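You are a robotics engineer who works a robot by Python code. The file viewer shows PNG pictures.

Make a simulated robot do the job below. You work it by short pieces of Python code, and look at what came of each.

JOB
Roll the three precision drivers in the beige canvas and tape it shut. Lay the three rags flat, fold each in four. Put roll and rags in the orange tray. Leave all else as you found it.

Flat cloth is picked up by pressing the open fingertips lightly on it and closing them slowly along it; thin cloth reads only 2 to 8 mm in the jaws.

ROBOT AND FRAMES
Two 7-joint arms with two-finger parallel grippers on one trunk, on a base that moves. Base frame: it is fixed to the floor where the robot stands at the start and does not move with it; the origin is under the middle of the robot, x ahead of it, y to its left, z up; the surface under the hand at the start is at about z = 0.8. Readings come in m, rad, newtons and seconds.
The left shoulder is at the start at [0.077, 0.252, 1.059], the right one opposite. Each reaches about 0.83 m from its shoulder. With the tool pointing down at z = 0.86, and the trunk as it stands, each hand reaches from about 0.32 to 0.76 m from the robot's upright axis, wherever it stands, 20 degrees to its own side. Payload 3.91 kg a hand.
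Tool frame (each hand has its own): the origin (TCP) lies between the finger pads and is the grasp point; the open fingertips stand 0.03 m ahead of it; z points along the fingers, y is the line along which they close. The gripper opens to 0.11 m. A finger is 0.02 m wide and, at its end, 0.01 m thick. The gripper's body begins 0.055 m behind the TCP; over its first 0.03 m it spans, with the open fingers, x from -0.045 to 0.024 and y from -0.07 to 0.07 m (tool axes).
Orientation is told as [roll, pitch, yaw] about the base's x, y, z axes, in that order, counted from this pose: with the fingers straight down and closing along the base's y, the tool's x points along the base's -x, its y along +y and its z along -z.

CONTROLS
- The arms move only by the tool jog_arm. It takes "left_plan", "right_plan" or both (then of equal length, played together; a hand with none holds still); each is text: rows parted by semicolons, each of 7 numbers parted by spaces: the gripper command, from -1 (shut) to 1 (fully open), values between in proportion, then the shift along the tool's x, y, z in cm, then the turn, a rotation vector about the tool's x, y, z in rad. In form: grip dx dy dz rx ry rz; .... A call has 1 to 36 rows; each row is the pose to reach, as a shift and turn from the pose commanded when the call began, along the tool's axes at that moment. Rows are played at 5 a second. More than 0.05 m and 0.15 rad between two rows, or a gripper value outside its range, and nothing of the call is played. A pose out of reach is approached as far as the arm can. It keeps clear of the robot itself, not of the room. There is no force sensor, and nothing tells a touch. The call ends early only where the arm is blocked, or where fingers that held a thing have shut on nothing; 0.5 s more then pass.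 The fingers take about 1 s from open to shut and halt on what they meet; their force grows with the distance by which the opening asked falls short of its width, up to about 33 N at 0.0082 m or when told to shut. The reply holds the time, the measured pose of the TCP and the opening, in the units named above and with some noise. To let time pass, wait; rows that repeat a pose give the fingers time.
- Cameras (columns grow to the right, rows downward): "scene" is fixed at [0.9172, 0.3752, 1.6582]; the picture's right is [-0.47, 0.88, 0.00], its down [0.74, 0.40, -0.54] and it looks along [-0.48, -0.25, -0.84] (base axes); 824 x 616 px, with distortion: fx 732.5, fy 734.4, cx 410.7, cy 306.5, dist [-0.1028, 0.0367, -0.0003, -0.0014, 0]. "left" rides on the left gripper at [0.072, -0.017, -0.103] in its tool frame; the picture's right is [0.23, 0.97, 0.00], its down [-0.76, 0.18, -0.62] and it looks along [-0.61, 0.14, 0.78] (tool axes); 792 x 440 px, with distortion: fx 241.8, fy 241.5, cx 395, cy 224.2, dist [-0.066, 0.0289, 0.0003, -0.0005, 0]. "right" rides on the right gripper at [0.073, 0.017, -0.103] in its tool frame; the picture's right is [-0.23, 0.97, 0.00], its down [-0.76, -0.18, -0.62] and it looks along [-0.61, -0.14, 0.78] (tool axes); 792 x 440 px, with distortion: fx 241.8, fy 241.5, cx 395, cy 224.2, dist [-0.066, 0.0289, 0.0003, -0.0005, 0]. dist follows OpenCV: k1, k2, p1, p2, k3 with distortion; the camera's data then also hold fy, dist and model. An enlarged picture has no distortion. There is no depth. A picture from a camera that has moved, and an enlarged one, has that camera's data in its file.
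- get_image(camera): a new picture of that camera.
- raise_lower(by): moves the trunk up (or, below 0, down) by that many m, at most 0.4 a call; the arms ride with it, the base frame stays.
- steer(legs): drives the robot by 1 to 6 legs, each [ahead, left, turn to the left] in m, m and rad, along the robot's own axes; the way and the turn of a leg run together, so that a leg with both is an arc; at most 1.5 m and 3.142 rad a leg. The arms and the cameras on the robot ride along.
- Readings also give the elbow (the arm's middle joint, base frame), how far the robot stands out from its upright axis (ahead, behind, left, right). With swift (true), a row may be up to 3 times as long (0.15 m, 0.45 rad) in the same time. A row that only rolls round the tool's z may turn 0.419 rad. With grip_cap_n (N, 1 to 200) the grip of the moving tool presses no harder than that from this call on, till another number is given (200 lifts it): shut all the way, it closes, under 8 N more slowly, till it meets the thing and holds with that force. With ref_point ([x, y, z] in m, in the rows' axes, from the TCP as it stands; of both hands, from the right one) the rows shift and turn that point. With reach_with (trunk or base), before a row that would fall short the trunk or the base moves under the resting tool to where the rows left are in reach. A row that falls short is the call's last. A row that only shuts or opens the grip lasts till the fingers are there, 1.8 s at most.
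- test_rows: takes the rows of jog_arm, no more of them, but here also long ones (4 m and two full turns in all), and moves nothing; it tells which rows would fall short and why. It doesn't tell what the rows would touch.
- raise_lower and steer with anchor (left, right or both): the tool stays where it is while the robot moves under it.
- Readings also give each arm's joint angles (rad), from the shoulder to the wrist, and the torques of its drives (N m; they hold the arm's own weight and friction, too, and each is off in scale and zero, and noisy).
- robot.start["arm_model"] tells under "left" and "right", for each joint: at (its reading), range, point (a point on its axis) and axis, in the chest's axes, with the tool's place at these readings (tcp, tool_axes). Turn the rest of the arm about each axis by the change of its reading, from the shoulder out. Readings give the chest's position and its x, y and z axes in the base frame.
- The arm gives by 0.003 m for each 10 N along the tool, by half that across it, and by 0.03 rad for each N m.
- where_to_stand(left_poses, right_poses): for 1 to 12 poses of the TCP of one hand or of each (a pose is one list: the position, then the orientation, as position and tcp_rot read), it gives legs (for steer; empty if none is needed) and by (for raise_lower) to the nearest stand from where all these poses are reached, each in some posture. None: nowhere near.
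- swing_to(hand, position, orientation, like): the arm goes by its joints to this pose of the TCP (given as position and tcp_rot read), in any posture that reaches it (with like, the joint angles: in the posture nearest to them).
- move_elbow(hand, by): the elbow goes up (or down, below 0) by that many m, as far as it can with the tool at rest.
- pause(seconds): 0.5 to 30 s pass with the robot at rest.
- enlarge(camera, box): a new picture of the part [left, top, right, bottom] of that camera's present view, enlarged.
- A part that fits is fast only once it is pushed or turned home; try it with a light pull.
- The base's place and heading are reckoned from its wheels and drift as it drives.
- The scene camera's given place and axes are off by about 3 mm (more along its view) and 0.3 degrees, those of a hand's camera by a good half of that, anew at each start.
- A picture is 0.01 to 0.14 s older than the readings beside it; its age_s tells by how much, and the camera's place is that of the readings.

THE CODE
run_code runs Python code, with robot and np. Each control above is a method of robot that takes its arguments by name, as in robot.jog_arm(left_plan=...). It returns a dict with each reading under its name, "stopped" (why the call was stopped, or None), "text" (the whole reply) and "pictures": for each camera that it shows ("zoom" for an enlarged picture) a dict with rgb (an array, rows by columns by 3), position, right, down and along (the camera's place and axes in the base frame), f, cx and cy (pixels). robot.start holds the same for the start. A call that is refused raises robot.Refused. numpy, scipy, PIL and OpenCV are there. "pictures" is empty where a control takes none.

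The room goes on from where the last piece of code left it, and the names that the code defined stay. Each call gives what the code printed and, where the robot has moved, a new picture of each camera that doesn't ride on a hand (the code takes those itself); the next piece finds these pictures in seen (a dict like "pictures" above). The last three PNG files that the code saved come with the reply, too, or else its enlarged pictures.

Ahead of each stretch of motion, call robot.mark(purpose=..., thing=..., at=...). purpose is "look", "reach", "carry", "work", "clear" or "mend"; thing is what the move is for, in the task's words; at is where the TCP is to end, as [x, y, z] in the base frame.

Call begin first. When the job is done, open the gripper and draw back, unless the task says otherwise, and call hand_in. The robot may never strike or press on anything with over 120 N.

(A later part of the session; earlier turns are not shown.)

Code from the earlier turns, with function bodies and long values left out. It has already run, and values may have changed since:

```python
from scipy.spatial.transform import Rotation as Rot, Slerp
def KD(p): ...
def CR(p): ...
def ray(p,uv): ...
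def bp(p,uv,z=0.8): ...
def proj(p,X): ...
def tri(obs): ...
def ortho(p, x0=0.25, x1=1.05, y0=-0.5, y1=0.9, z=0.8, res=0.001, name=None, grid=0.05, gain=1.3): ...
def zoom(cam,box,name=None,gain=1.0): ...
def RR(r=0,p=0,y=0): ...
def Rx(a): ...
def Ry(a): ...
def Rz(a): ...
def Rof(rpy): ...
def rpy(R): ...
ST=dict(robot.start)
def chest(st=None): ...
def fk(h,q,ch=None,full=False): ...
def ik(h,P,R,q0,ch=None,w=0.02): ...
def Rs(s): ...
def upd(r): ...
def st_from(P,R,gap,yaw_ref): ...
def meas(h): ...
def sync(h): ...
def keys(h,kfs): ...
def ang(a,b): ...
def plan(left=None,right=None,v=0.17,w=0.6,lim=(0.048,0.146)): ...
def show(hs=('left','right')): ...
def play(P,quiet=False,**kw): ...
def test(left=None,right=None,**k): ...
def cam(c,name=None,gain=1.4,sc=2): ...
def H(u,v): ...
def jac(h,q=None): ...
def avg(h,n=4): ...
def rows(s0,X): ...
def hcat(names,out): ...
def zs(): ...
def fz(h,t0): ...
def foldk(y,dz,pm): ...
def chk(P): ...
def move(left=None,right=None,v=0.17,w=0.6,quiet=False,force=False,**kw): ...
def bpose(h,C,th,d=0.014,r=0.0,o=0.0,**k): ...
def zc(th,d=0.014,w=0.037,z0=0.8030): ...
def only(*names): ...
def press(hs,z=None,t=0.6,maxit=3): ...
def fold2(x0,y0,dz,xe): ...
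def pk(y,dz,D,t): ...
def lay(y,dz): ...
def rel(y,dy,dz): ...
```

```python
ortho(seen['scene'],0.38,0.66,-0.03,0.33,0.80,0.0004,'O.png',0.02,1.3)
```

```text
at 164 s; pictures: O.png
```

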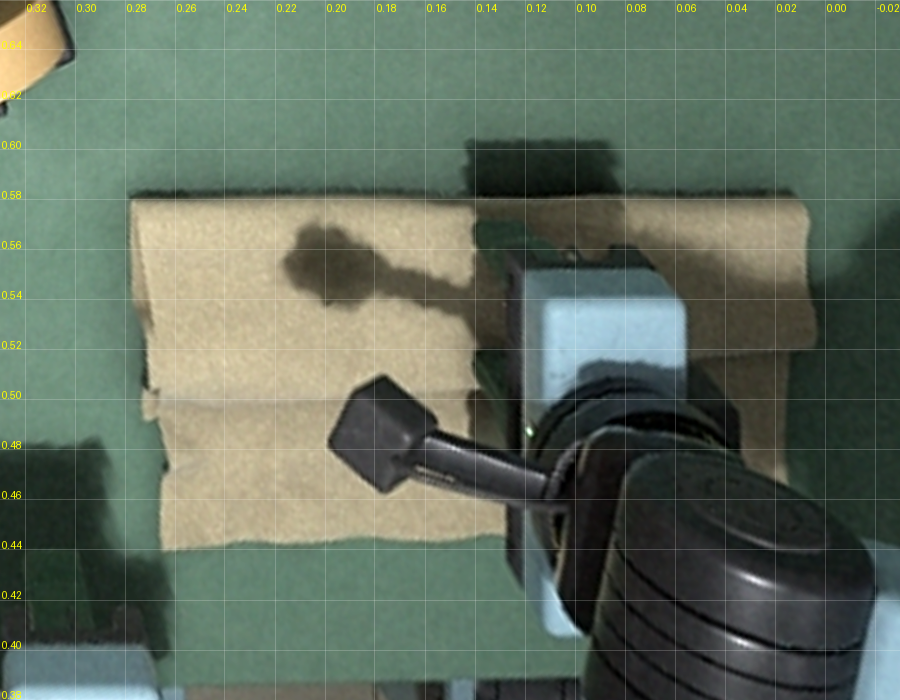

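```python
R00=np.array([[-1,0,0],[0,1,0],[0,0,-1.]])
def pose6(x,y,z,roll=0,pitch=0,yaw=-90):
    Rm=Rs(np.array([x,y,z,roll,pitch,yaw,0]))@R00.T
    e=Rot.from_matrix(Rm).as_euler('xyz')
    return [float(v) for v in (x,y,z,*e)]
for x,p in [(0.72,0),(0.75,0),(0.77,0),(0.75,-15),(0.75,15),(0.75,25)]:
    r=robot.where_to_stand(left_poses=[pose6(x,0.225,0.835,0,p)],right_poses=[pose6(x,0.05,0.835,0,p)])
    print(x,p,r['text'][:300])
r=robot.where_to_stand(left_poses=[pose6(0.755,0.225,0.835,0,0),pose6(0.44,0.225,0.83,0,0)],right_poses=[pose6(0.755,0.05,0.835,0,0),pose6(0.44,0.05,0.83,0,0)]);print(r['text'])
print(robot.start['chest position'],robot.start['chest axes'],robot.start['trunk travel left (down, up)'],robot.start['stands out'])
```

```text
0.72 0 legs: [[0.15, -0.075, 0.0]]
by: 0.0
0.75 0 legs: [[0.15, 0.0, 0.0]]
by: -0.1
0.77 0 legs: [[0.15, 0.0, 0.0]]
by: 0.0
0.75 -15 legs: [[0.075, 0.0, 0.0]]
by: -0.1
0.75 15 legs: [[0.225, 0.0, 0.0]]
by: 0.1
0.75 25 legs: [[0.225, 0.0, 0.0]]
by: 0.1
legs: [[0.15, 0.0, 0.0]]
by: 0.1
[0.0605, 0.0002, 1.0697] [[0.8439, 0.0, -0.5365], [0.0, 1.0, 0.0], [0.5365, 0.0, 0.8439]] [-0.322, 0.193] [0.46, 0.31, 0.53, 0.46]
at 164 s; pictures: scene
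```

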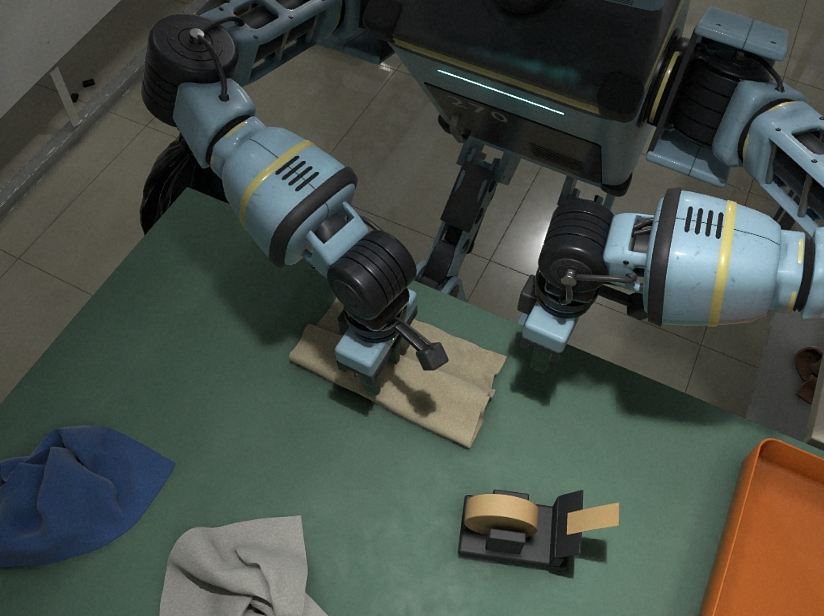

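```python
c0,C0=chest()
def reach(h,x,y,z,roll=0,pitch=0,yaw=-90,db=(0,0,0),q0=None):
    q0=np.array(ST[h+'_joint angles']) if q0 is None else q0
    q,e,a=ik(h,np.array([x,y,z]),Rs(np.array([x,y,z,roll,pitch,yaw,0])),q0,(c0+np.array(db),C0),w=0.002)
    return e<0.001 and a<0.01,q
for h,y,ro in(('left',0.225,-1),('right',0.05,1)):
  for roll in (0,10,20):
    out=[]
    for p in(-30,-15,0,15,30,45):
        ok=[]
        for x in np.arange(0.32,0.92,0.01):
            s=np.array([0,0,0,ro*roll,p,-90,0.]);P=np.array([x,y,0.803])-0.03*Rs(s)[:,2]
            if reach(h,*P,ro*roll,p)[0]: ok.append(x)
        out.append((p,round(min(ok),2),round(max(ok),2)) if ok else (p,None))
    print(h,roll,out)
```

```text
left 0 [(-30, np.float64(0.44), np.float64(0.86)), (-15, np.float64(0.39), np.float64(0.81)), (0, np.float64(0.34), np.float64(0.76)), (15, np.float64(0.32), np.float64(0.7)), (30, np.float64(0.32), np.float64(0.64)), (45, np.float64(0.32), np.float64(0.59))]
left 10 [(-30, np.float64(0.46), np.float64(0.87)), (-15, np.float64(0.42), np.float64(0.82)), (0, np.float64(0.36), np.float64(0.76)), (15, np.float64(0.32), np.float64(0.71)), (30, np.float64(0.32), np.float64(0.65)), (45, np.float64(0.32), np.float64(0.6))]
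left 20 [(-30, np.float64(0.47), np.float64(0.87)), (-15, np.float64(0.43), np.float64(0.82)), (0, np.float64(0.38), np.float64(0.77)), (15, np.float64(0.32), np.float64(0.71)), (30, np.float64(0.32), np.float64(0.66)), (45, np.float64(0.32), np.float64(0.62))]
right 0 [(-30, np.float64(0.43), np.float64(0.86)), (-15, np.float64(0.38), np.float64(0.81)), (0, np.float64(0.33), np.float64(0.75)), (15, np.float64(0.32), np.float64(0.7)), (30, np.float64(0.32), np.float64(0.64)), (45, np.float64(0.32), np.float64(0.59))]
right 10 [(-30, np.float64(0.46), np.float64(0.87)), (-15, np.float64(0.41), np.float64(0.82)), (0, np.float64(0.36), np.float64(0.76)), (15, np.float64(0.32), np.float64(0.71)), (30, np.float64(0.32), np.float64(0.65)), (45, np.float64(0.32), np.float64(0.6))]
right 20 [(-30, np.float64(0.47), np.float64(0.87)), (-15, np.float64(0.43), np.float64(0.82)), (0, np.float64(0.37), np.float64(0.77)), (15, np.float64(0.32), np.float64(0.71)), (30, np.float64(0.32), np.float64(0.66)), (45, np.float64(0.32), np.float64(0.61))]
at 164 s; pictures: none, as the robot has not moved
```

```python
robot.mark(purpose='reach',thing='beige canvas: top flap edge',at=[0.445,0.14,0.845])
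move(left=[dict(t=0.4),dict(p=[0.44,0.23,0.848],t=1.0)],
     right=[dict(z=0.868,dx=-0.006,t=0.4),dict(p=[0.452,0.052,0.85],g=0.034,t=1.0)])
L=cam('left','L.png');R=cam('right','R.png')
ortho(L,0.39,0.61,0.10,0.32,0.802,0.0003,'OL.png',0.02,1.6)
ortho(R,0.39,0.61,-0.02,0.20,0.802,0.0003,'OR.png',0.02,1.6)
hcat(['OL.png','OR.png'],'O2.png')
only('L.png','R.png','O2.png')
test(left=[dict(z=0.92,x=0.58),dict(x=0.735,z=0.835,pitch=-6)],right=[dict(z=0.92,x=0.58),dict(x=0.735,z=0.835,pitch=-6)])
test(left=[dict(z=0.92,x=0.58),dict(x=0.745,z=0.835,pitch=0)],right=[dict(z=0.92,x=0.58),dict(x=0.745,z=0.835,pitch=0)])
```

```text
rows 7 t 166.2
left meas [  0.4403   0.2301   0.8481   0.       0.     -89.8971   0.0336] 
   err mm [0.3 0.1 0.1] deg [0.  0.  0.1] q [2.4, 0.517, -1.913, 2.211, 1.634, -1.269, 0.075] tau [10.17, 0.31, 8.63, -0.95, 0.06, 0.08, 0.0]
right meas [  0.4514   0.0521   0.8503   0.0003   0.2292 -90.069    0.0336] 
   err mm [-0.6  0.1  0.3] deg [ 0.   0.2 -0.1] q [2.485, 0.436, -1.993, 2.149, -1.438, 1.178, 0.051] tau [14.49, -0.54, 7.12, -2.28, 0.22, 0.13, -0.15]
11 rows: every row is in reach
11 rows: every row is in reach
at 166 s; pictures: scene, v_L.png, v_R.png, v_O2.png
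```

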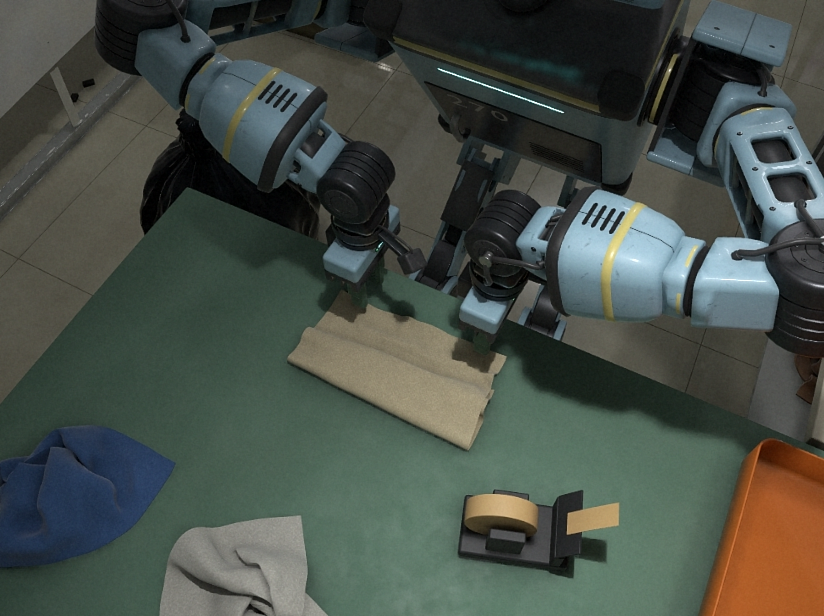

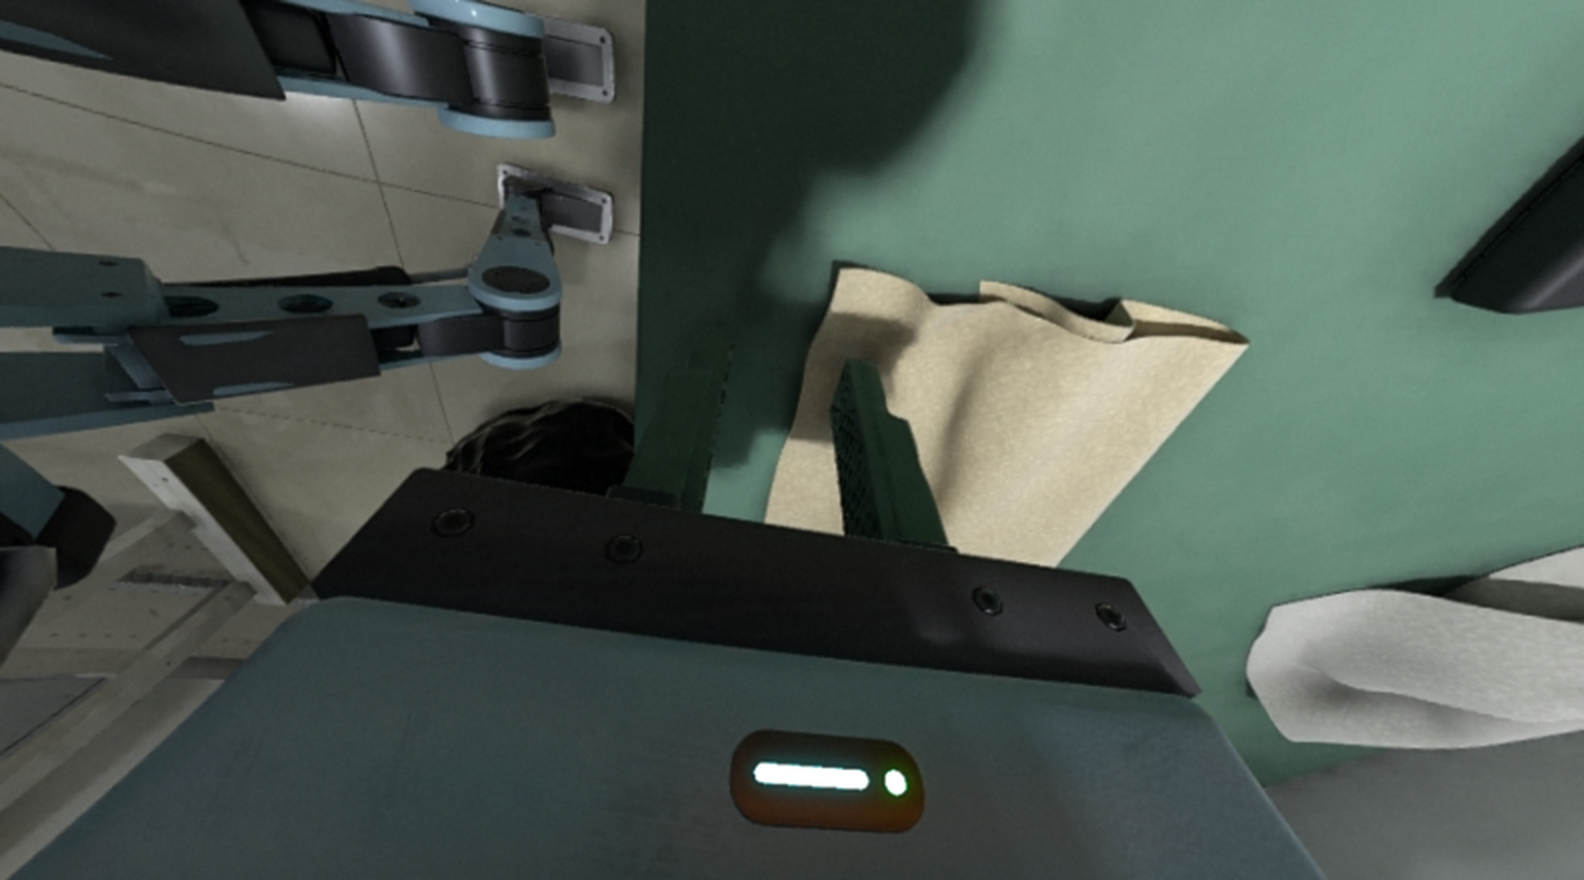

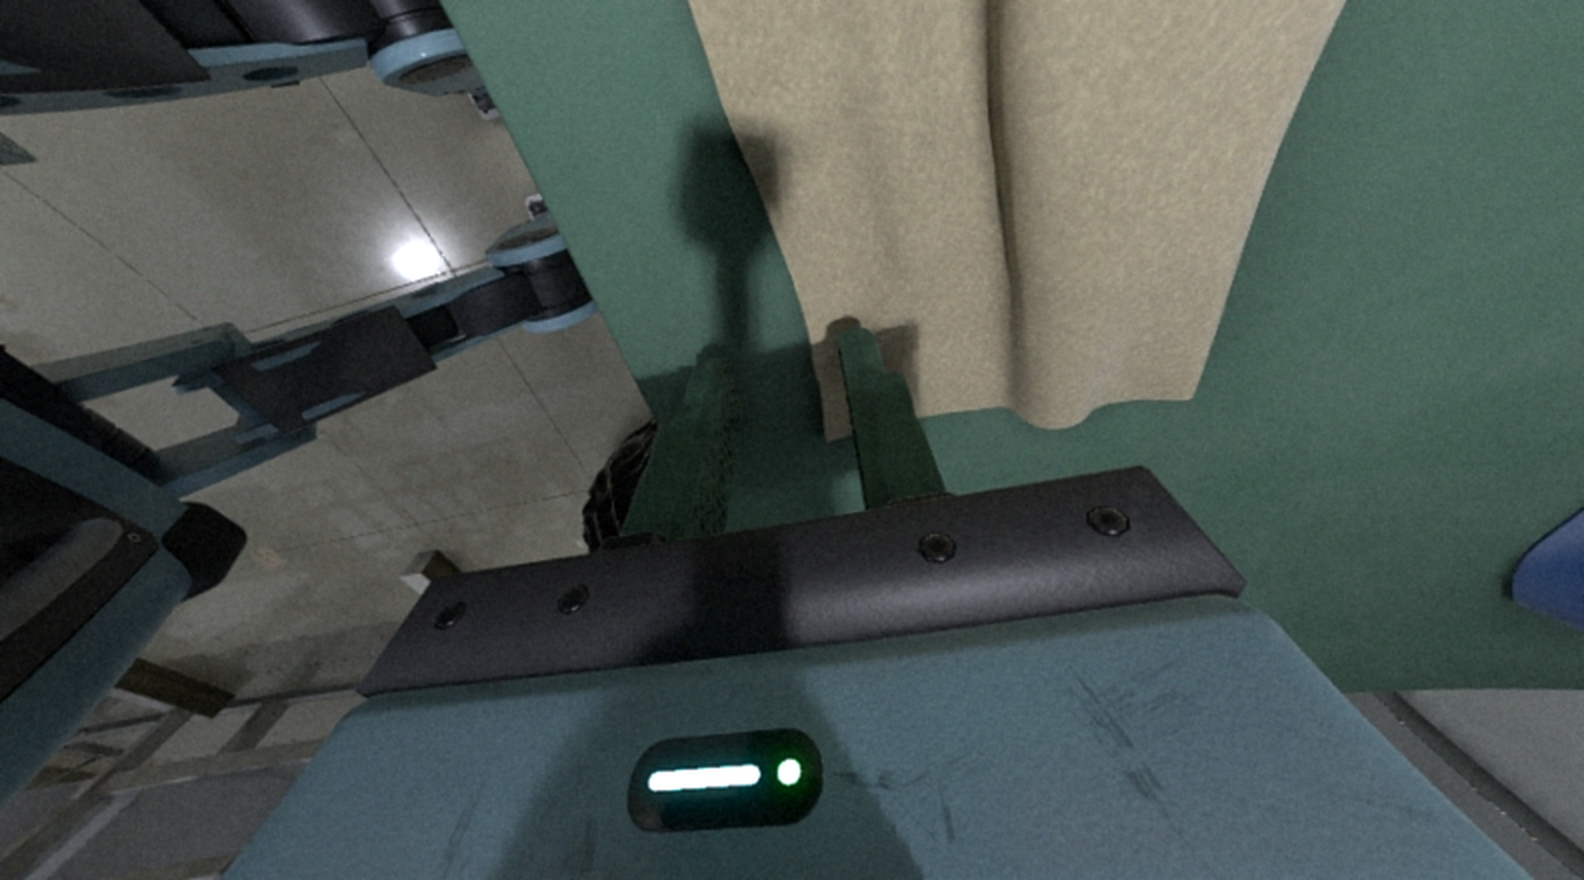

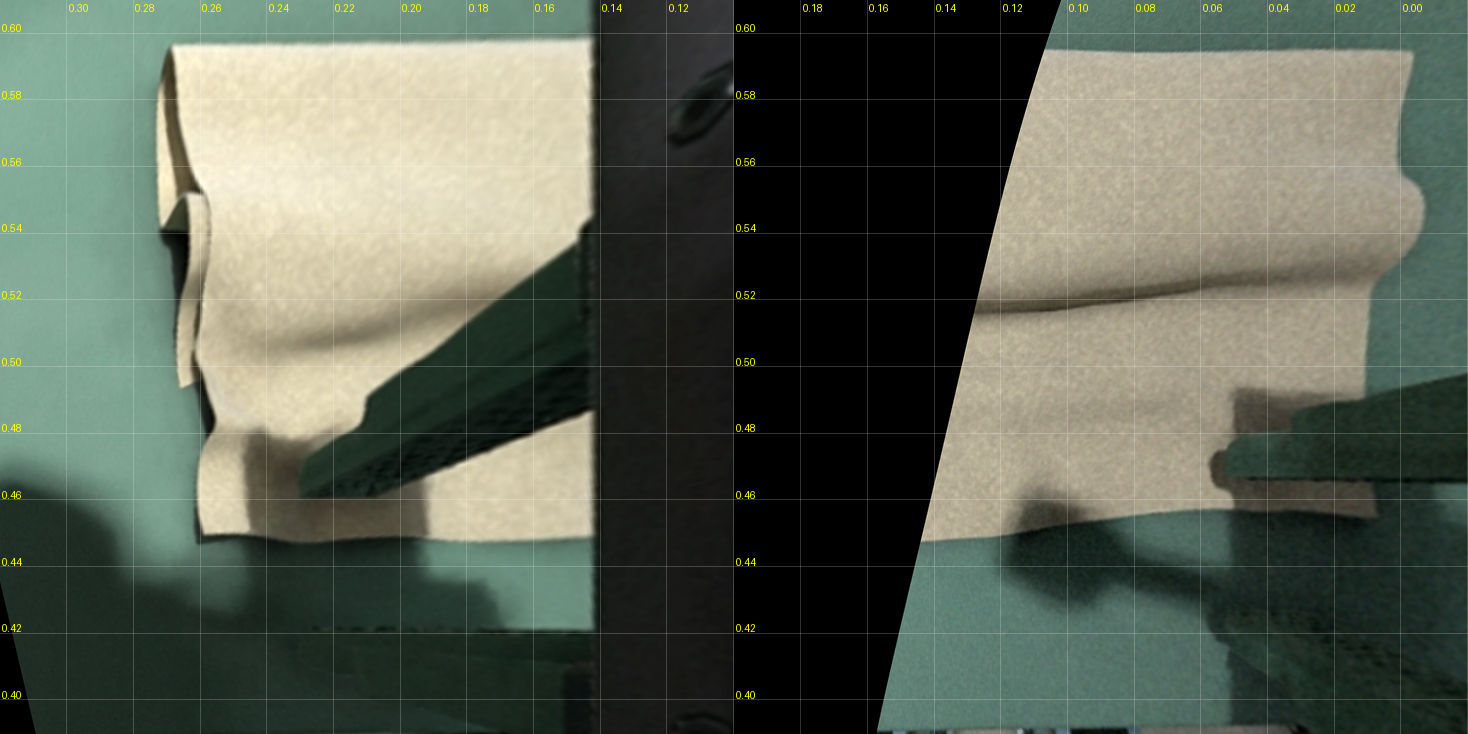

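```python
robot.mark(purpose='reach',thing='beige canvas: top flap edge',at=[0.465,0.14,0.828])
move(left=[dict(p=[0.445,0.224,0.8262],t=0.6),dict(dx=0.0105,g=0.013,t=1.0),dict(dx=0.005,g=0,t=0.2),dict(t=0.2)],
     right=[dict(p=[0.455,0.048,0.828],t=0.6),dict(dx=0.0105,g=0.013,t=1.0),dict(dx=0.005,g=0,t=0.2),dict(t=0.2)],grip_cap_n=20)
ZL=zoom('left',[330,130,490,260],'ZL.png',2.0);ZR=zoom('right',[320,130,480,260],'ZR.png',2.0)
```

```text
rows 10 t 168.8
left meas [  0.4605   0.2237   0.8283  -0.0001  -0.0573 -90.1263   0.0014] 
   err mm [ 0.  -0.3  2.1] deg [-0.  -0.1 -0.1] q [2.365, 0.483, -1.95, 2.128, 1.602, -1.236, 0.028] tau [9.69, 0.29, 6.63, -0.61, 0.1, 0.01, 0.1]
right meas [  0.4702   0.0488   0.8302  -0.058   -0.229  -90.1833   0.0024] 
   err mm [-0.3  0.8  2.2] deg [-0.1 -0.2 -0.2] q [2.445, 0.428, -2.032, 2.084, -1.477, 1.154, 0.007] tau [13.56, -0.67, 5.67, -1.99, 0.08, 0.02, -0.13]
at 169 s; pictures: scene, ZL.png, ZR.png
```

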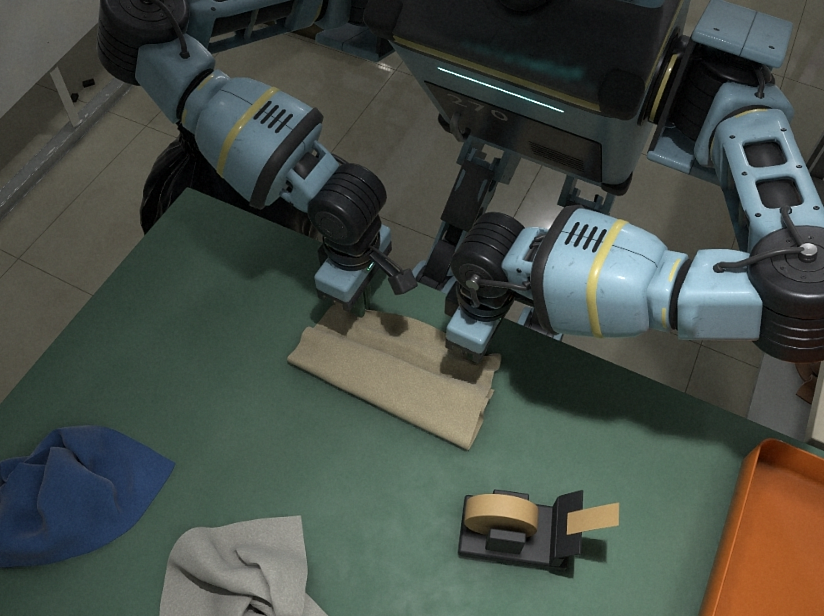

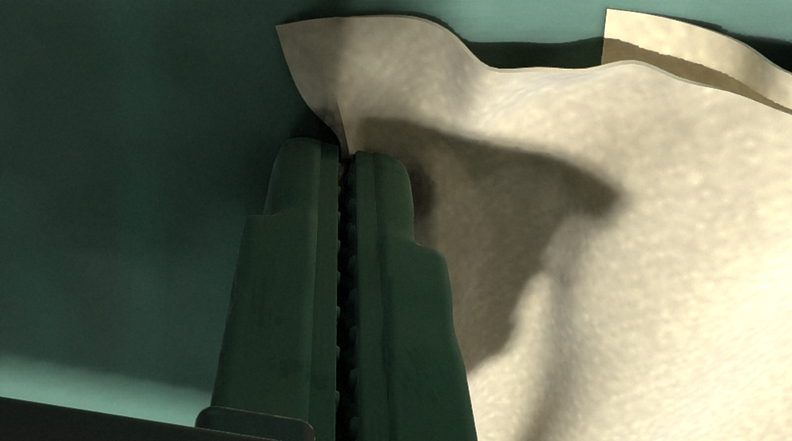

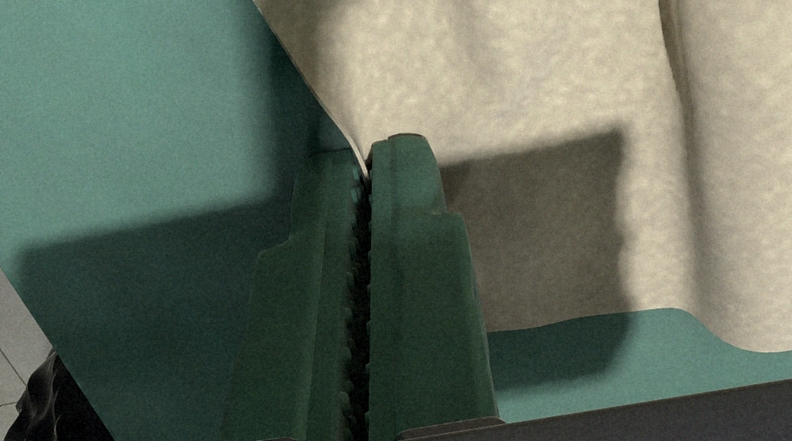

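```python
robot.mark(purpose='work',thing='beige canvas: open the top flap',at=[0.675,0.14,0.92])
move(left=[dict(x=0.466,z=0.875,t=0.5),dict(x=0.505,z=0.932,t=0.5),dict(x=0.585,z=0.960,t=0.6),dict(x=0.675,z=0.918,t=0.8)],
     right=[dict(x=0.475,z=0.877,t=0.5),dict(x=0.510,z=0.934,t=0.5),dict(x=0.585,z=0.962,t=0.6),dict(x=0.675,z=0.920,t=0.8)])
L=cam('left','L.png');R=cam('right','R.png')
```

```text
rows 13 t 171.9
left meas [  0.6752   0.224    0.9175   0.1146   0.1146 -90.0114   0.0014] 
   err mm [ 0.2  0.  -0.5] deg [ 0.1  0.1 -0. ] q [2.374, 0.258, -1.829, 1.183, 1.857, -1.484, -0.689] tau [14.69, 1.22, 8.43, -1.95, -0.04, 0.11, 0.11]
right meas [  0.6744   0.0482   0.9203   0.2868   0.1137 -90.183    0.0017] 
   err mm [-0.6  0.2  0.3] deg [ 0.3  0.1 -0.2] q [2.417, 0.239, -1.899, 1.182, -1.215, 1.44, -0.691] tau [20.21, 0.85, 6.73, -3.5, 0.02, -0.03, -0.15]
at 172 s; pictures: scene, L.png, R.png
```

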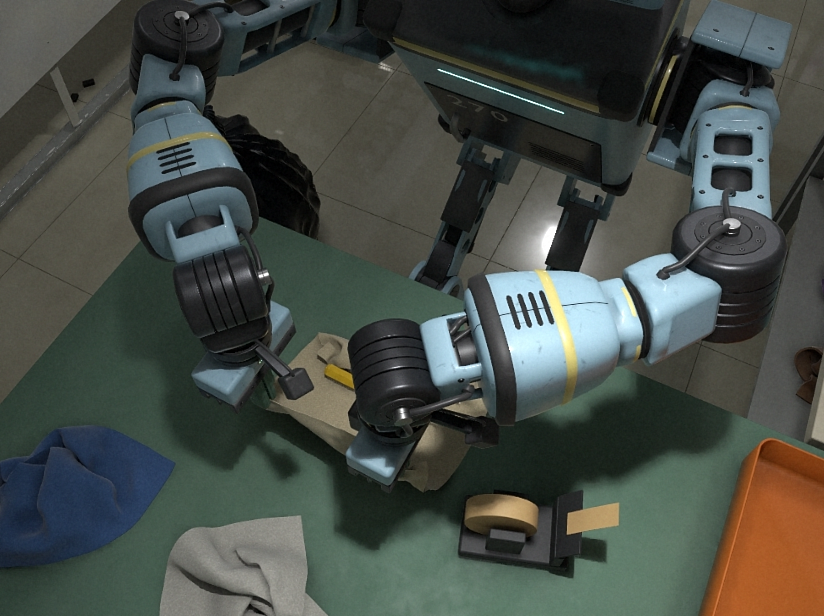

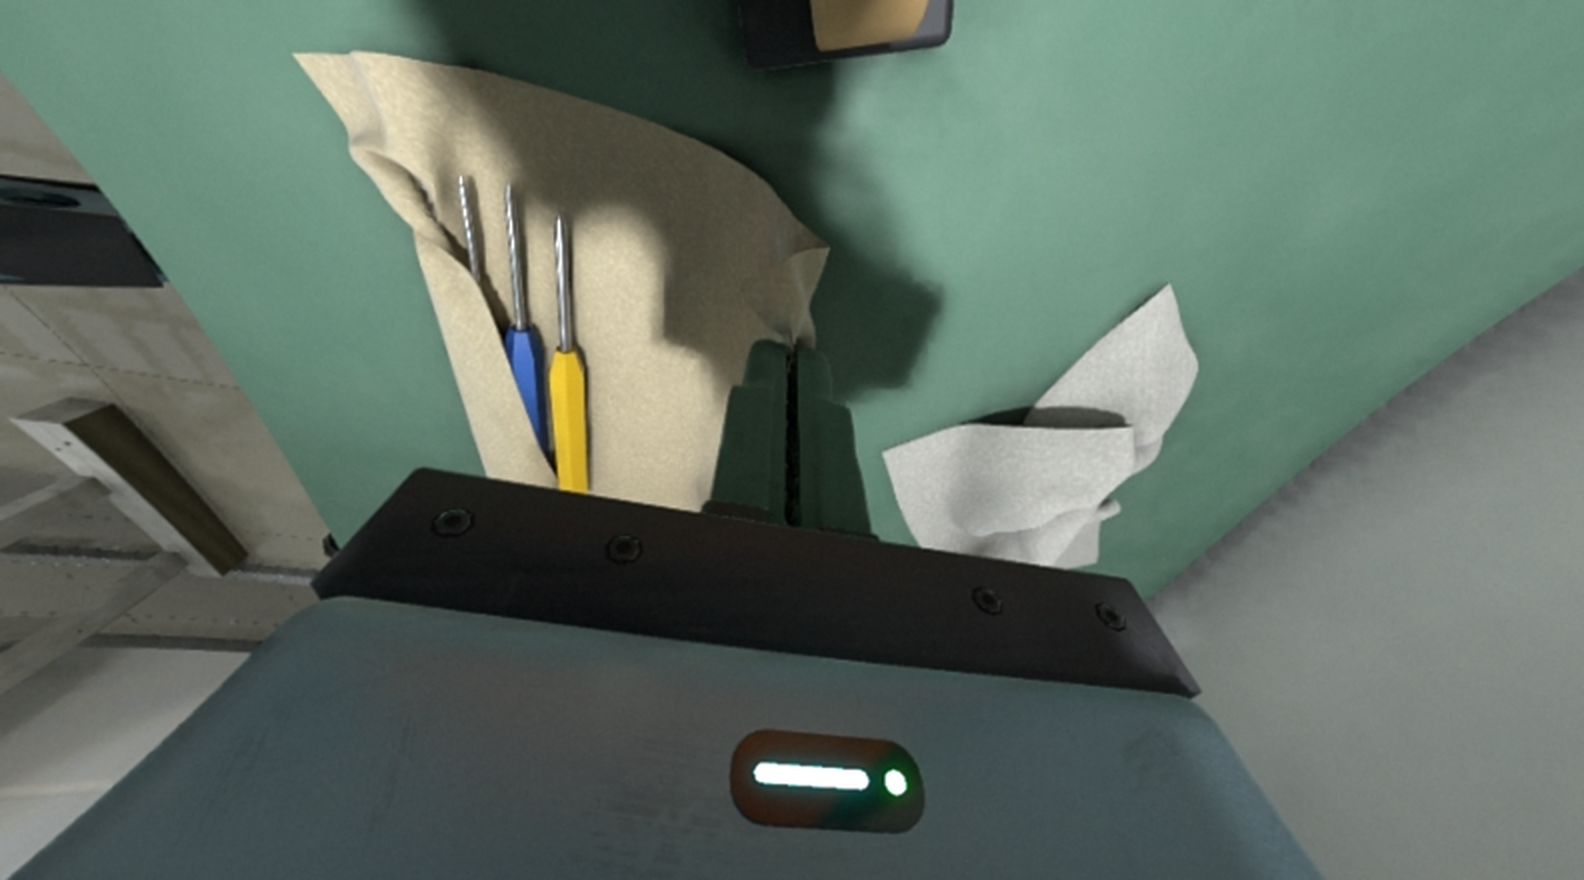

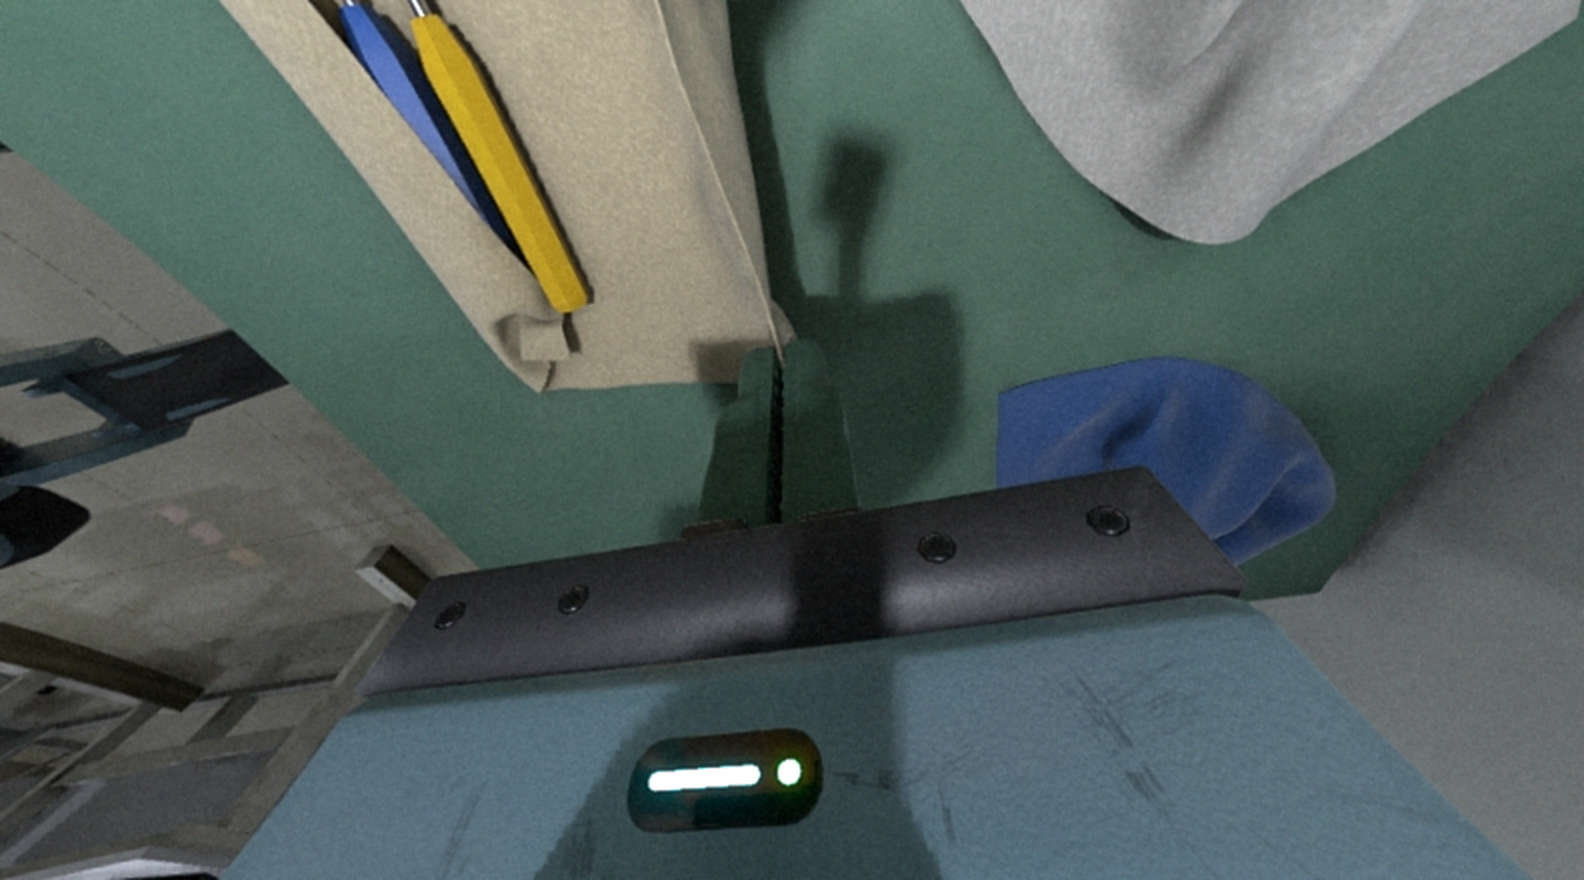

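```python
ortho(L,0.46,0.76,0.06,0.32,0.808,0.0004,'OL.png',0.02,1.5)
ortho(R,0.46,0.76,-0.04,0.22,0.808,0.0004,'OR.png',0.02,1.5)
hcat(['OL.png','OR.png'],'O2.png')
ZL=zoom('left',[120,10,350,180],'ZL.png',1.3);ZR=zoom('right',[130,20,360,210],'ZR.png',1.4)
only('O2.png','ZL.png','ZR.png')
```

```text
at 172 s; pictures: v_O2.png, v_ZL.png, v_ZR.png
```

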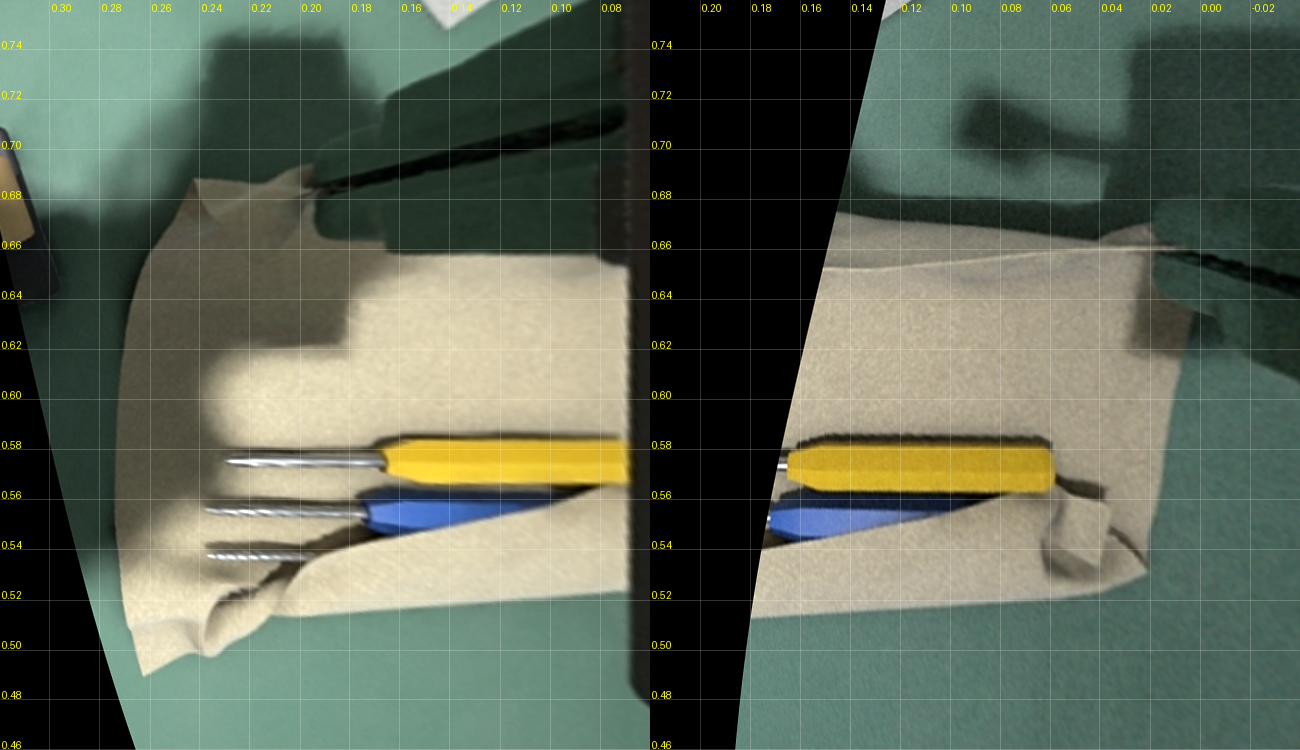

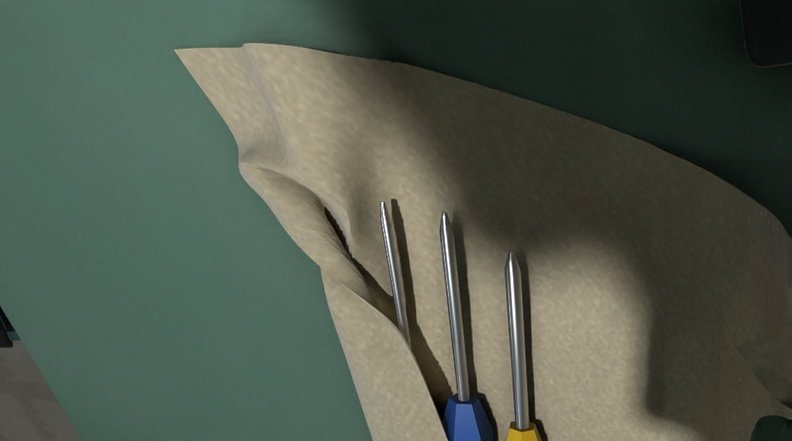

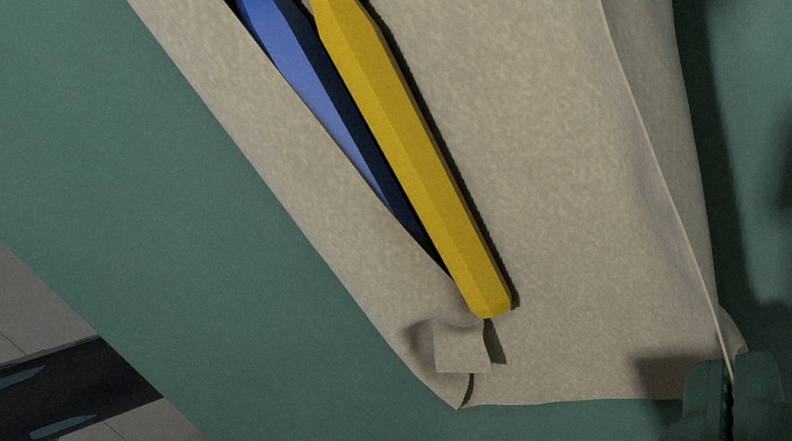

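```python
robot.mark(purpose='work',thing='beige canvas: lay the long flap flat',at=[0.727,0.14,0.833])
move(left=[dict(x=0.714,z=0.868,t=0.5),dict(x=0.728,z=0.832,t=0.5),dict(dx=0.012,g=0.026,t=0.6)],
     right=[dict(x=0.712,z=0.870,t=0.5),dict(x=0.726,z=0.835,t=0.5),dict(t=0.6)])
robot.mark(purpose='reach',thing='beige canvas: left corner of the inner flap',at=[0.49,0.25,0.85])
move(left=[dict(z=0.872,dx=-0.004,t=0.4),dict(p=[0.56,0.245,0.885],g=0.034,t=0.9),dict(p=[0.488,0.252,0.850],t=0.6)])
L=cam('left','L.png');R=cam('right','R.png')
ortho(L,0.44,0.62,0.14,0.32,0.802,0.00025,'OL.png',0.02,1.5)
```

```text
rows 9 t 174.1
left meas [  0.7395   0.2237   0.8312   0.0005   0.2292 -90.1263   0.0259] 
   err mm [-0.5 -0.3 -0.8] deg [ 0.   0.2 -0.1] q [2.155, 0.04, -1.819, 0.649, 1.78, -1.44, -0.981] tau [15.77, 0.41, 5.7, -1.89, 0.0, -0.05, 0.01]
right meas [  0.7253   0.0484   0.8358  -0.115   -0.1142 -90.1833   0.0017] 
   err mm [-0.7  0.4  0.8] deg [-0.1 -0.1 -0.2] q [2.22, 0.087, -1.923, 0.81, -1.272, 1.382, -0.887] tau [20.55, 0.1, 5.23, -2.58, 0.18, 0.03, -0.09]
rows 10 t 176.7
left meas [  0.4881   0.2524   0.8504  -0.1719   0.1146 -90.012    0.0331] 
   err mm [0.1 0.4 0.4] deg [-0.2  0.1 -0. ] q [2.396, 0.574, -1.927, 2.079, 1.665, -1.279, -0.12] tau [10.44, -0.66, 9.2, -0.91, 0.05, -0.02, 0.12]
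at 177 s; pictures: scene, L.png, R.png, OL.png
```

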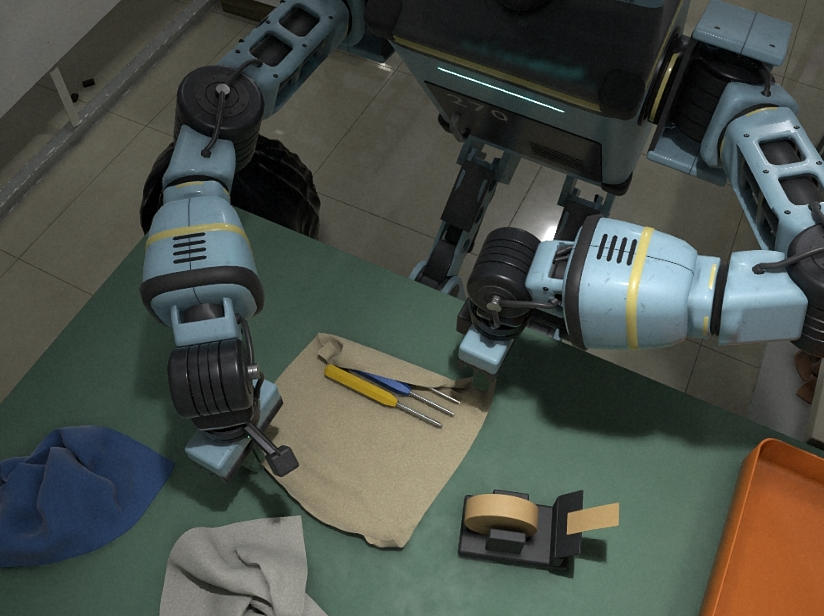

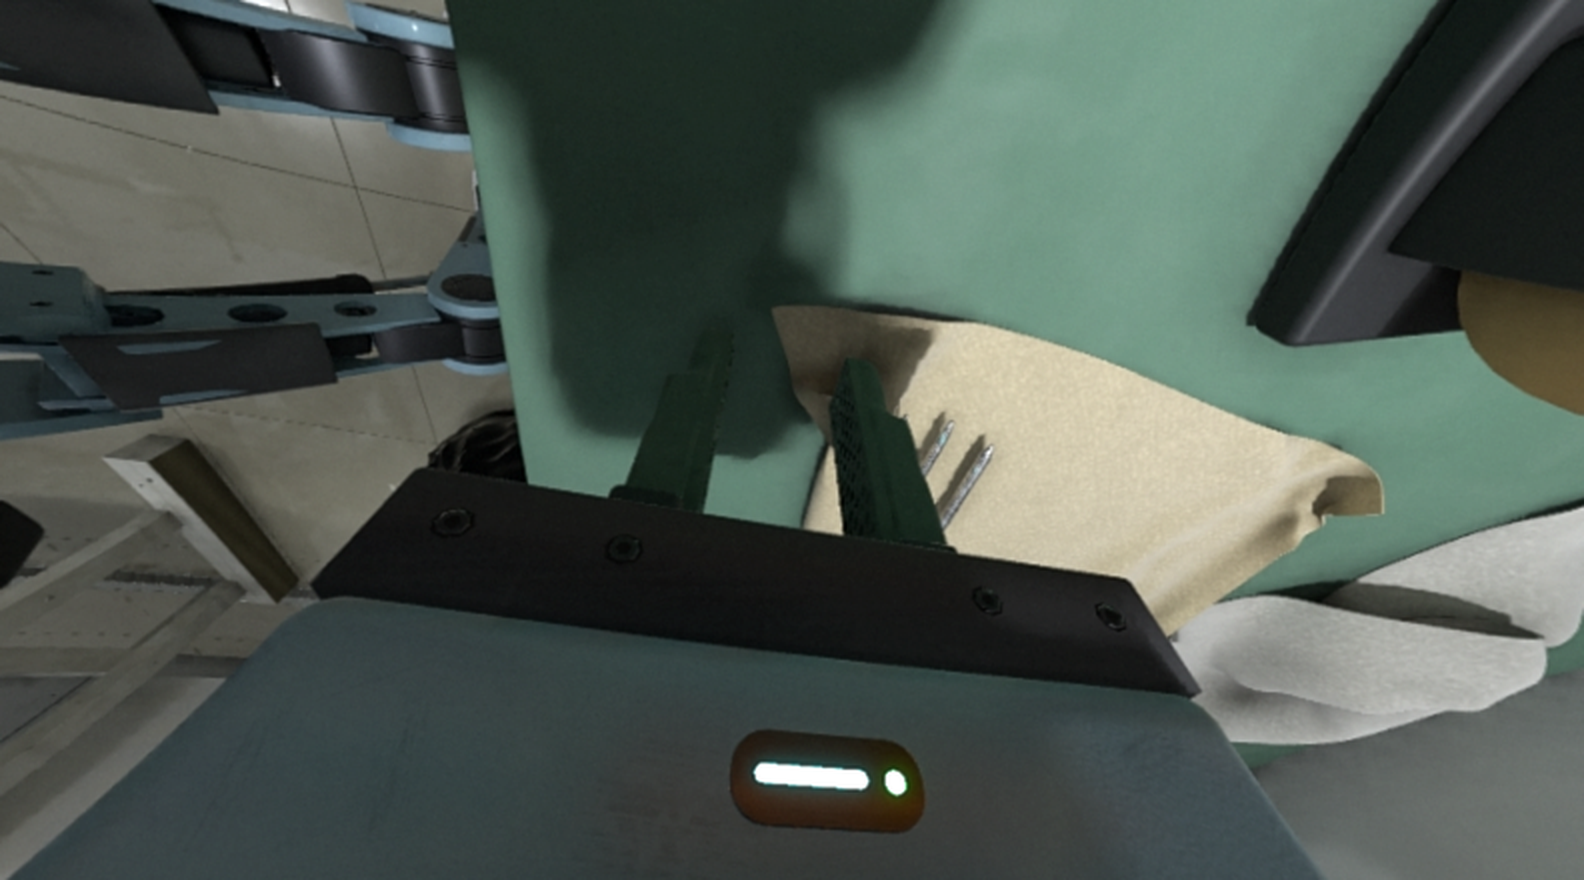

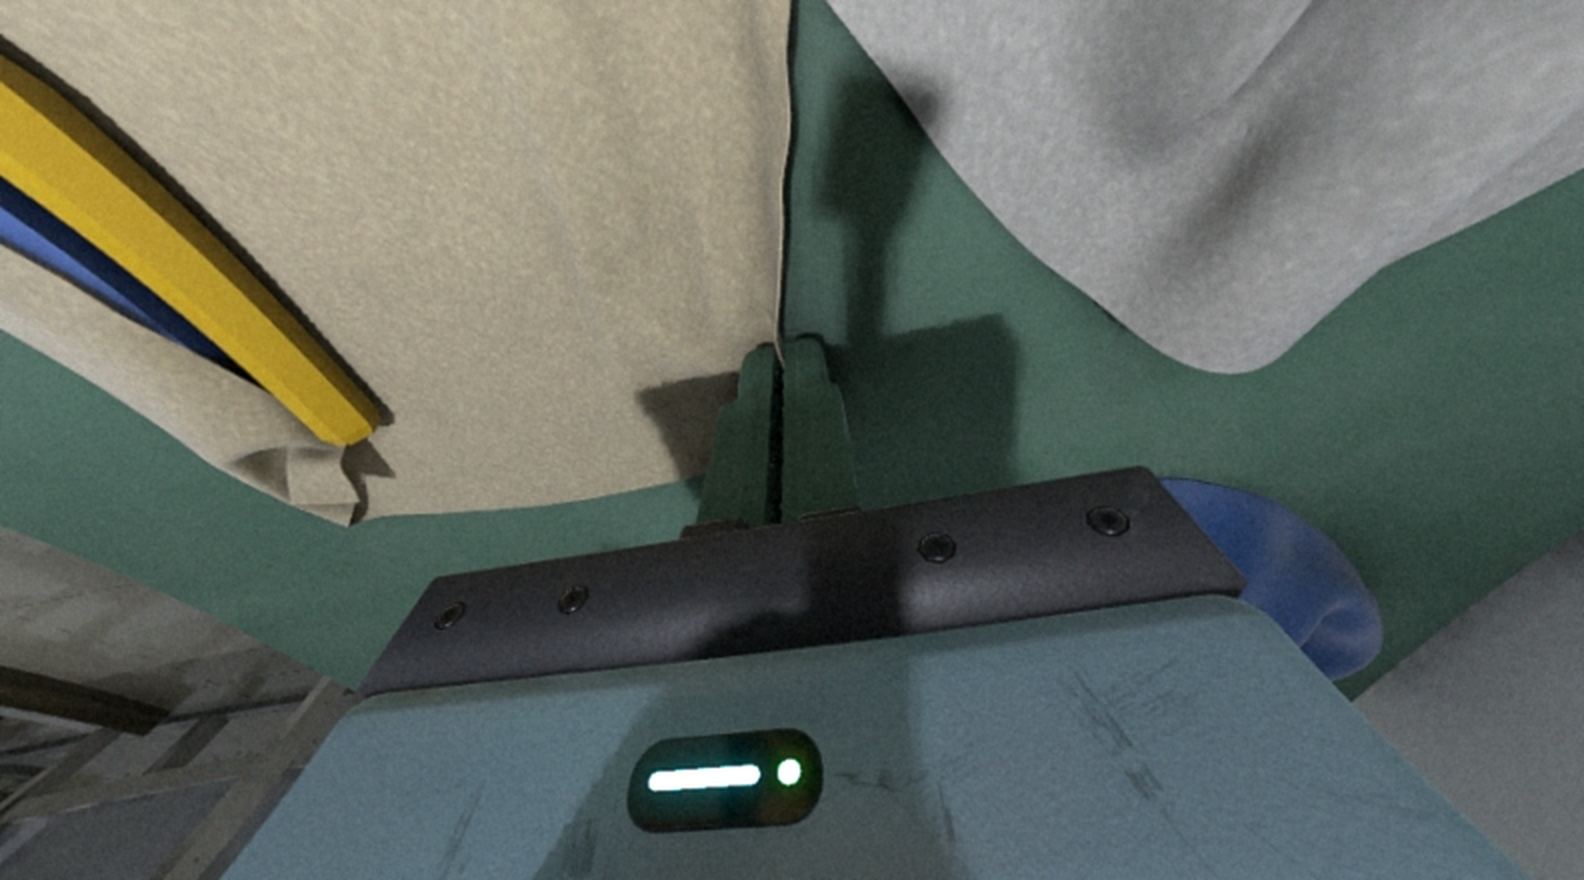

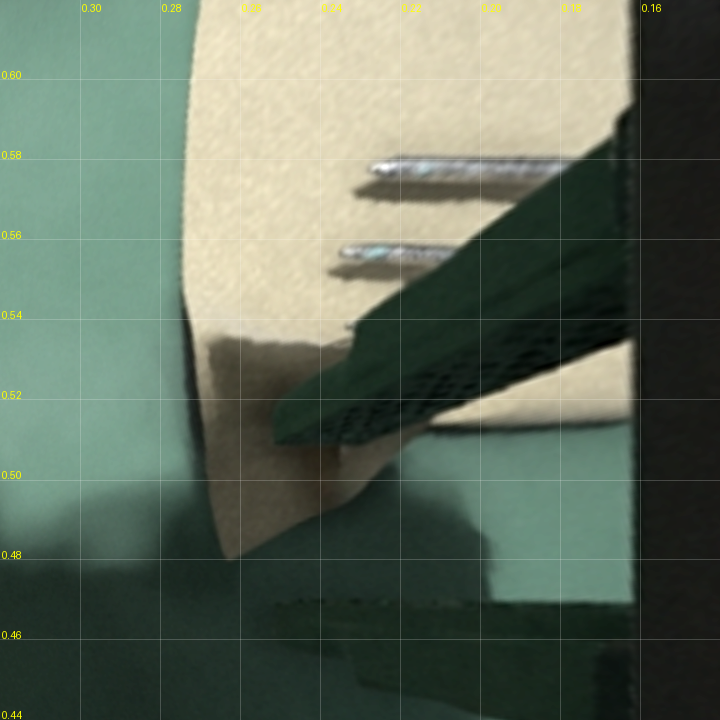

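```python
robot.mark(purpose='reach',thing='beige canvas: left corner of the inner flap',at=[0.50,0.252,0.828])
move(left=[dict(p=[0.485,0.252,0.8262],t=0.6),dict(dx=0.0105,g=0.013,t=1.0),dict(dx=0.005,g=0,t=0.2),dict(t=0.2)])
print(ST['left_finger_gap'])
robot.mark(purpose='work',thing='beige canvas: fold the inner flap over the drivers',at=[0.57,0.255,0.848])
move(left=[dict(tip=[0.507,0.253,0.828],pitch=8,t=0.4),dict(tip=[0.532,0.255,0.838],pitch=20,t=0.4),dict(tip=[0.556,0.256,0.822],pitch=32,t=0.5)])
L=cam('left','L.png');Z1=zoom('scene',[300,310,520,470],'Z1.png',1.3)
```

```text
rows 10 t 179.7
left meas [  0.5002   0.2521   0.8282  -0.2294  -0.1141 -90.1258   0.0017] 
   err mm [-0.3  0.1  2. ] deg [-0.2 -0.1 -0.1] q [2.344, 0.562, -1.941, 2.03, 1.616, -1.258, -0.145] tau [9.71, -0.74, 7.09, -1.23, -0.06, -0.06, 0.07]
0.0017
rows 7 t 181.6
left meas [  0.5718   0.2558   0.8472  -0.1517  31.9709 -89.9734   0.0017] 
   err mm [-0.1 -0.2 -0.2] deg [-0.2 -0.   0. ] q [2.206, 0.342, -1.854, 1.255, 2.143, -1.707, -0.703] tau [14.55, 0.59, 8.46, -1.21, 0.3, -0.3, 0.12]
at 182 s; pictures: scene, L.png, Z1.png
```

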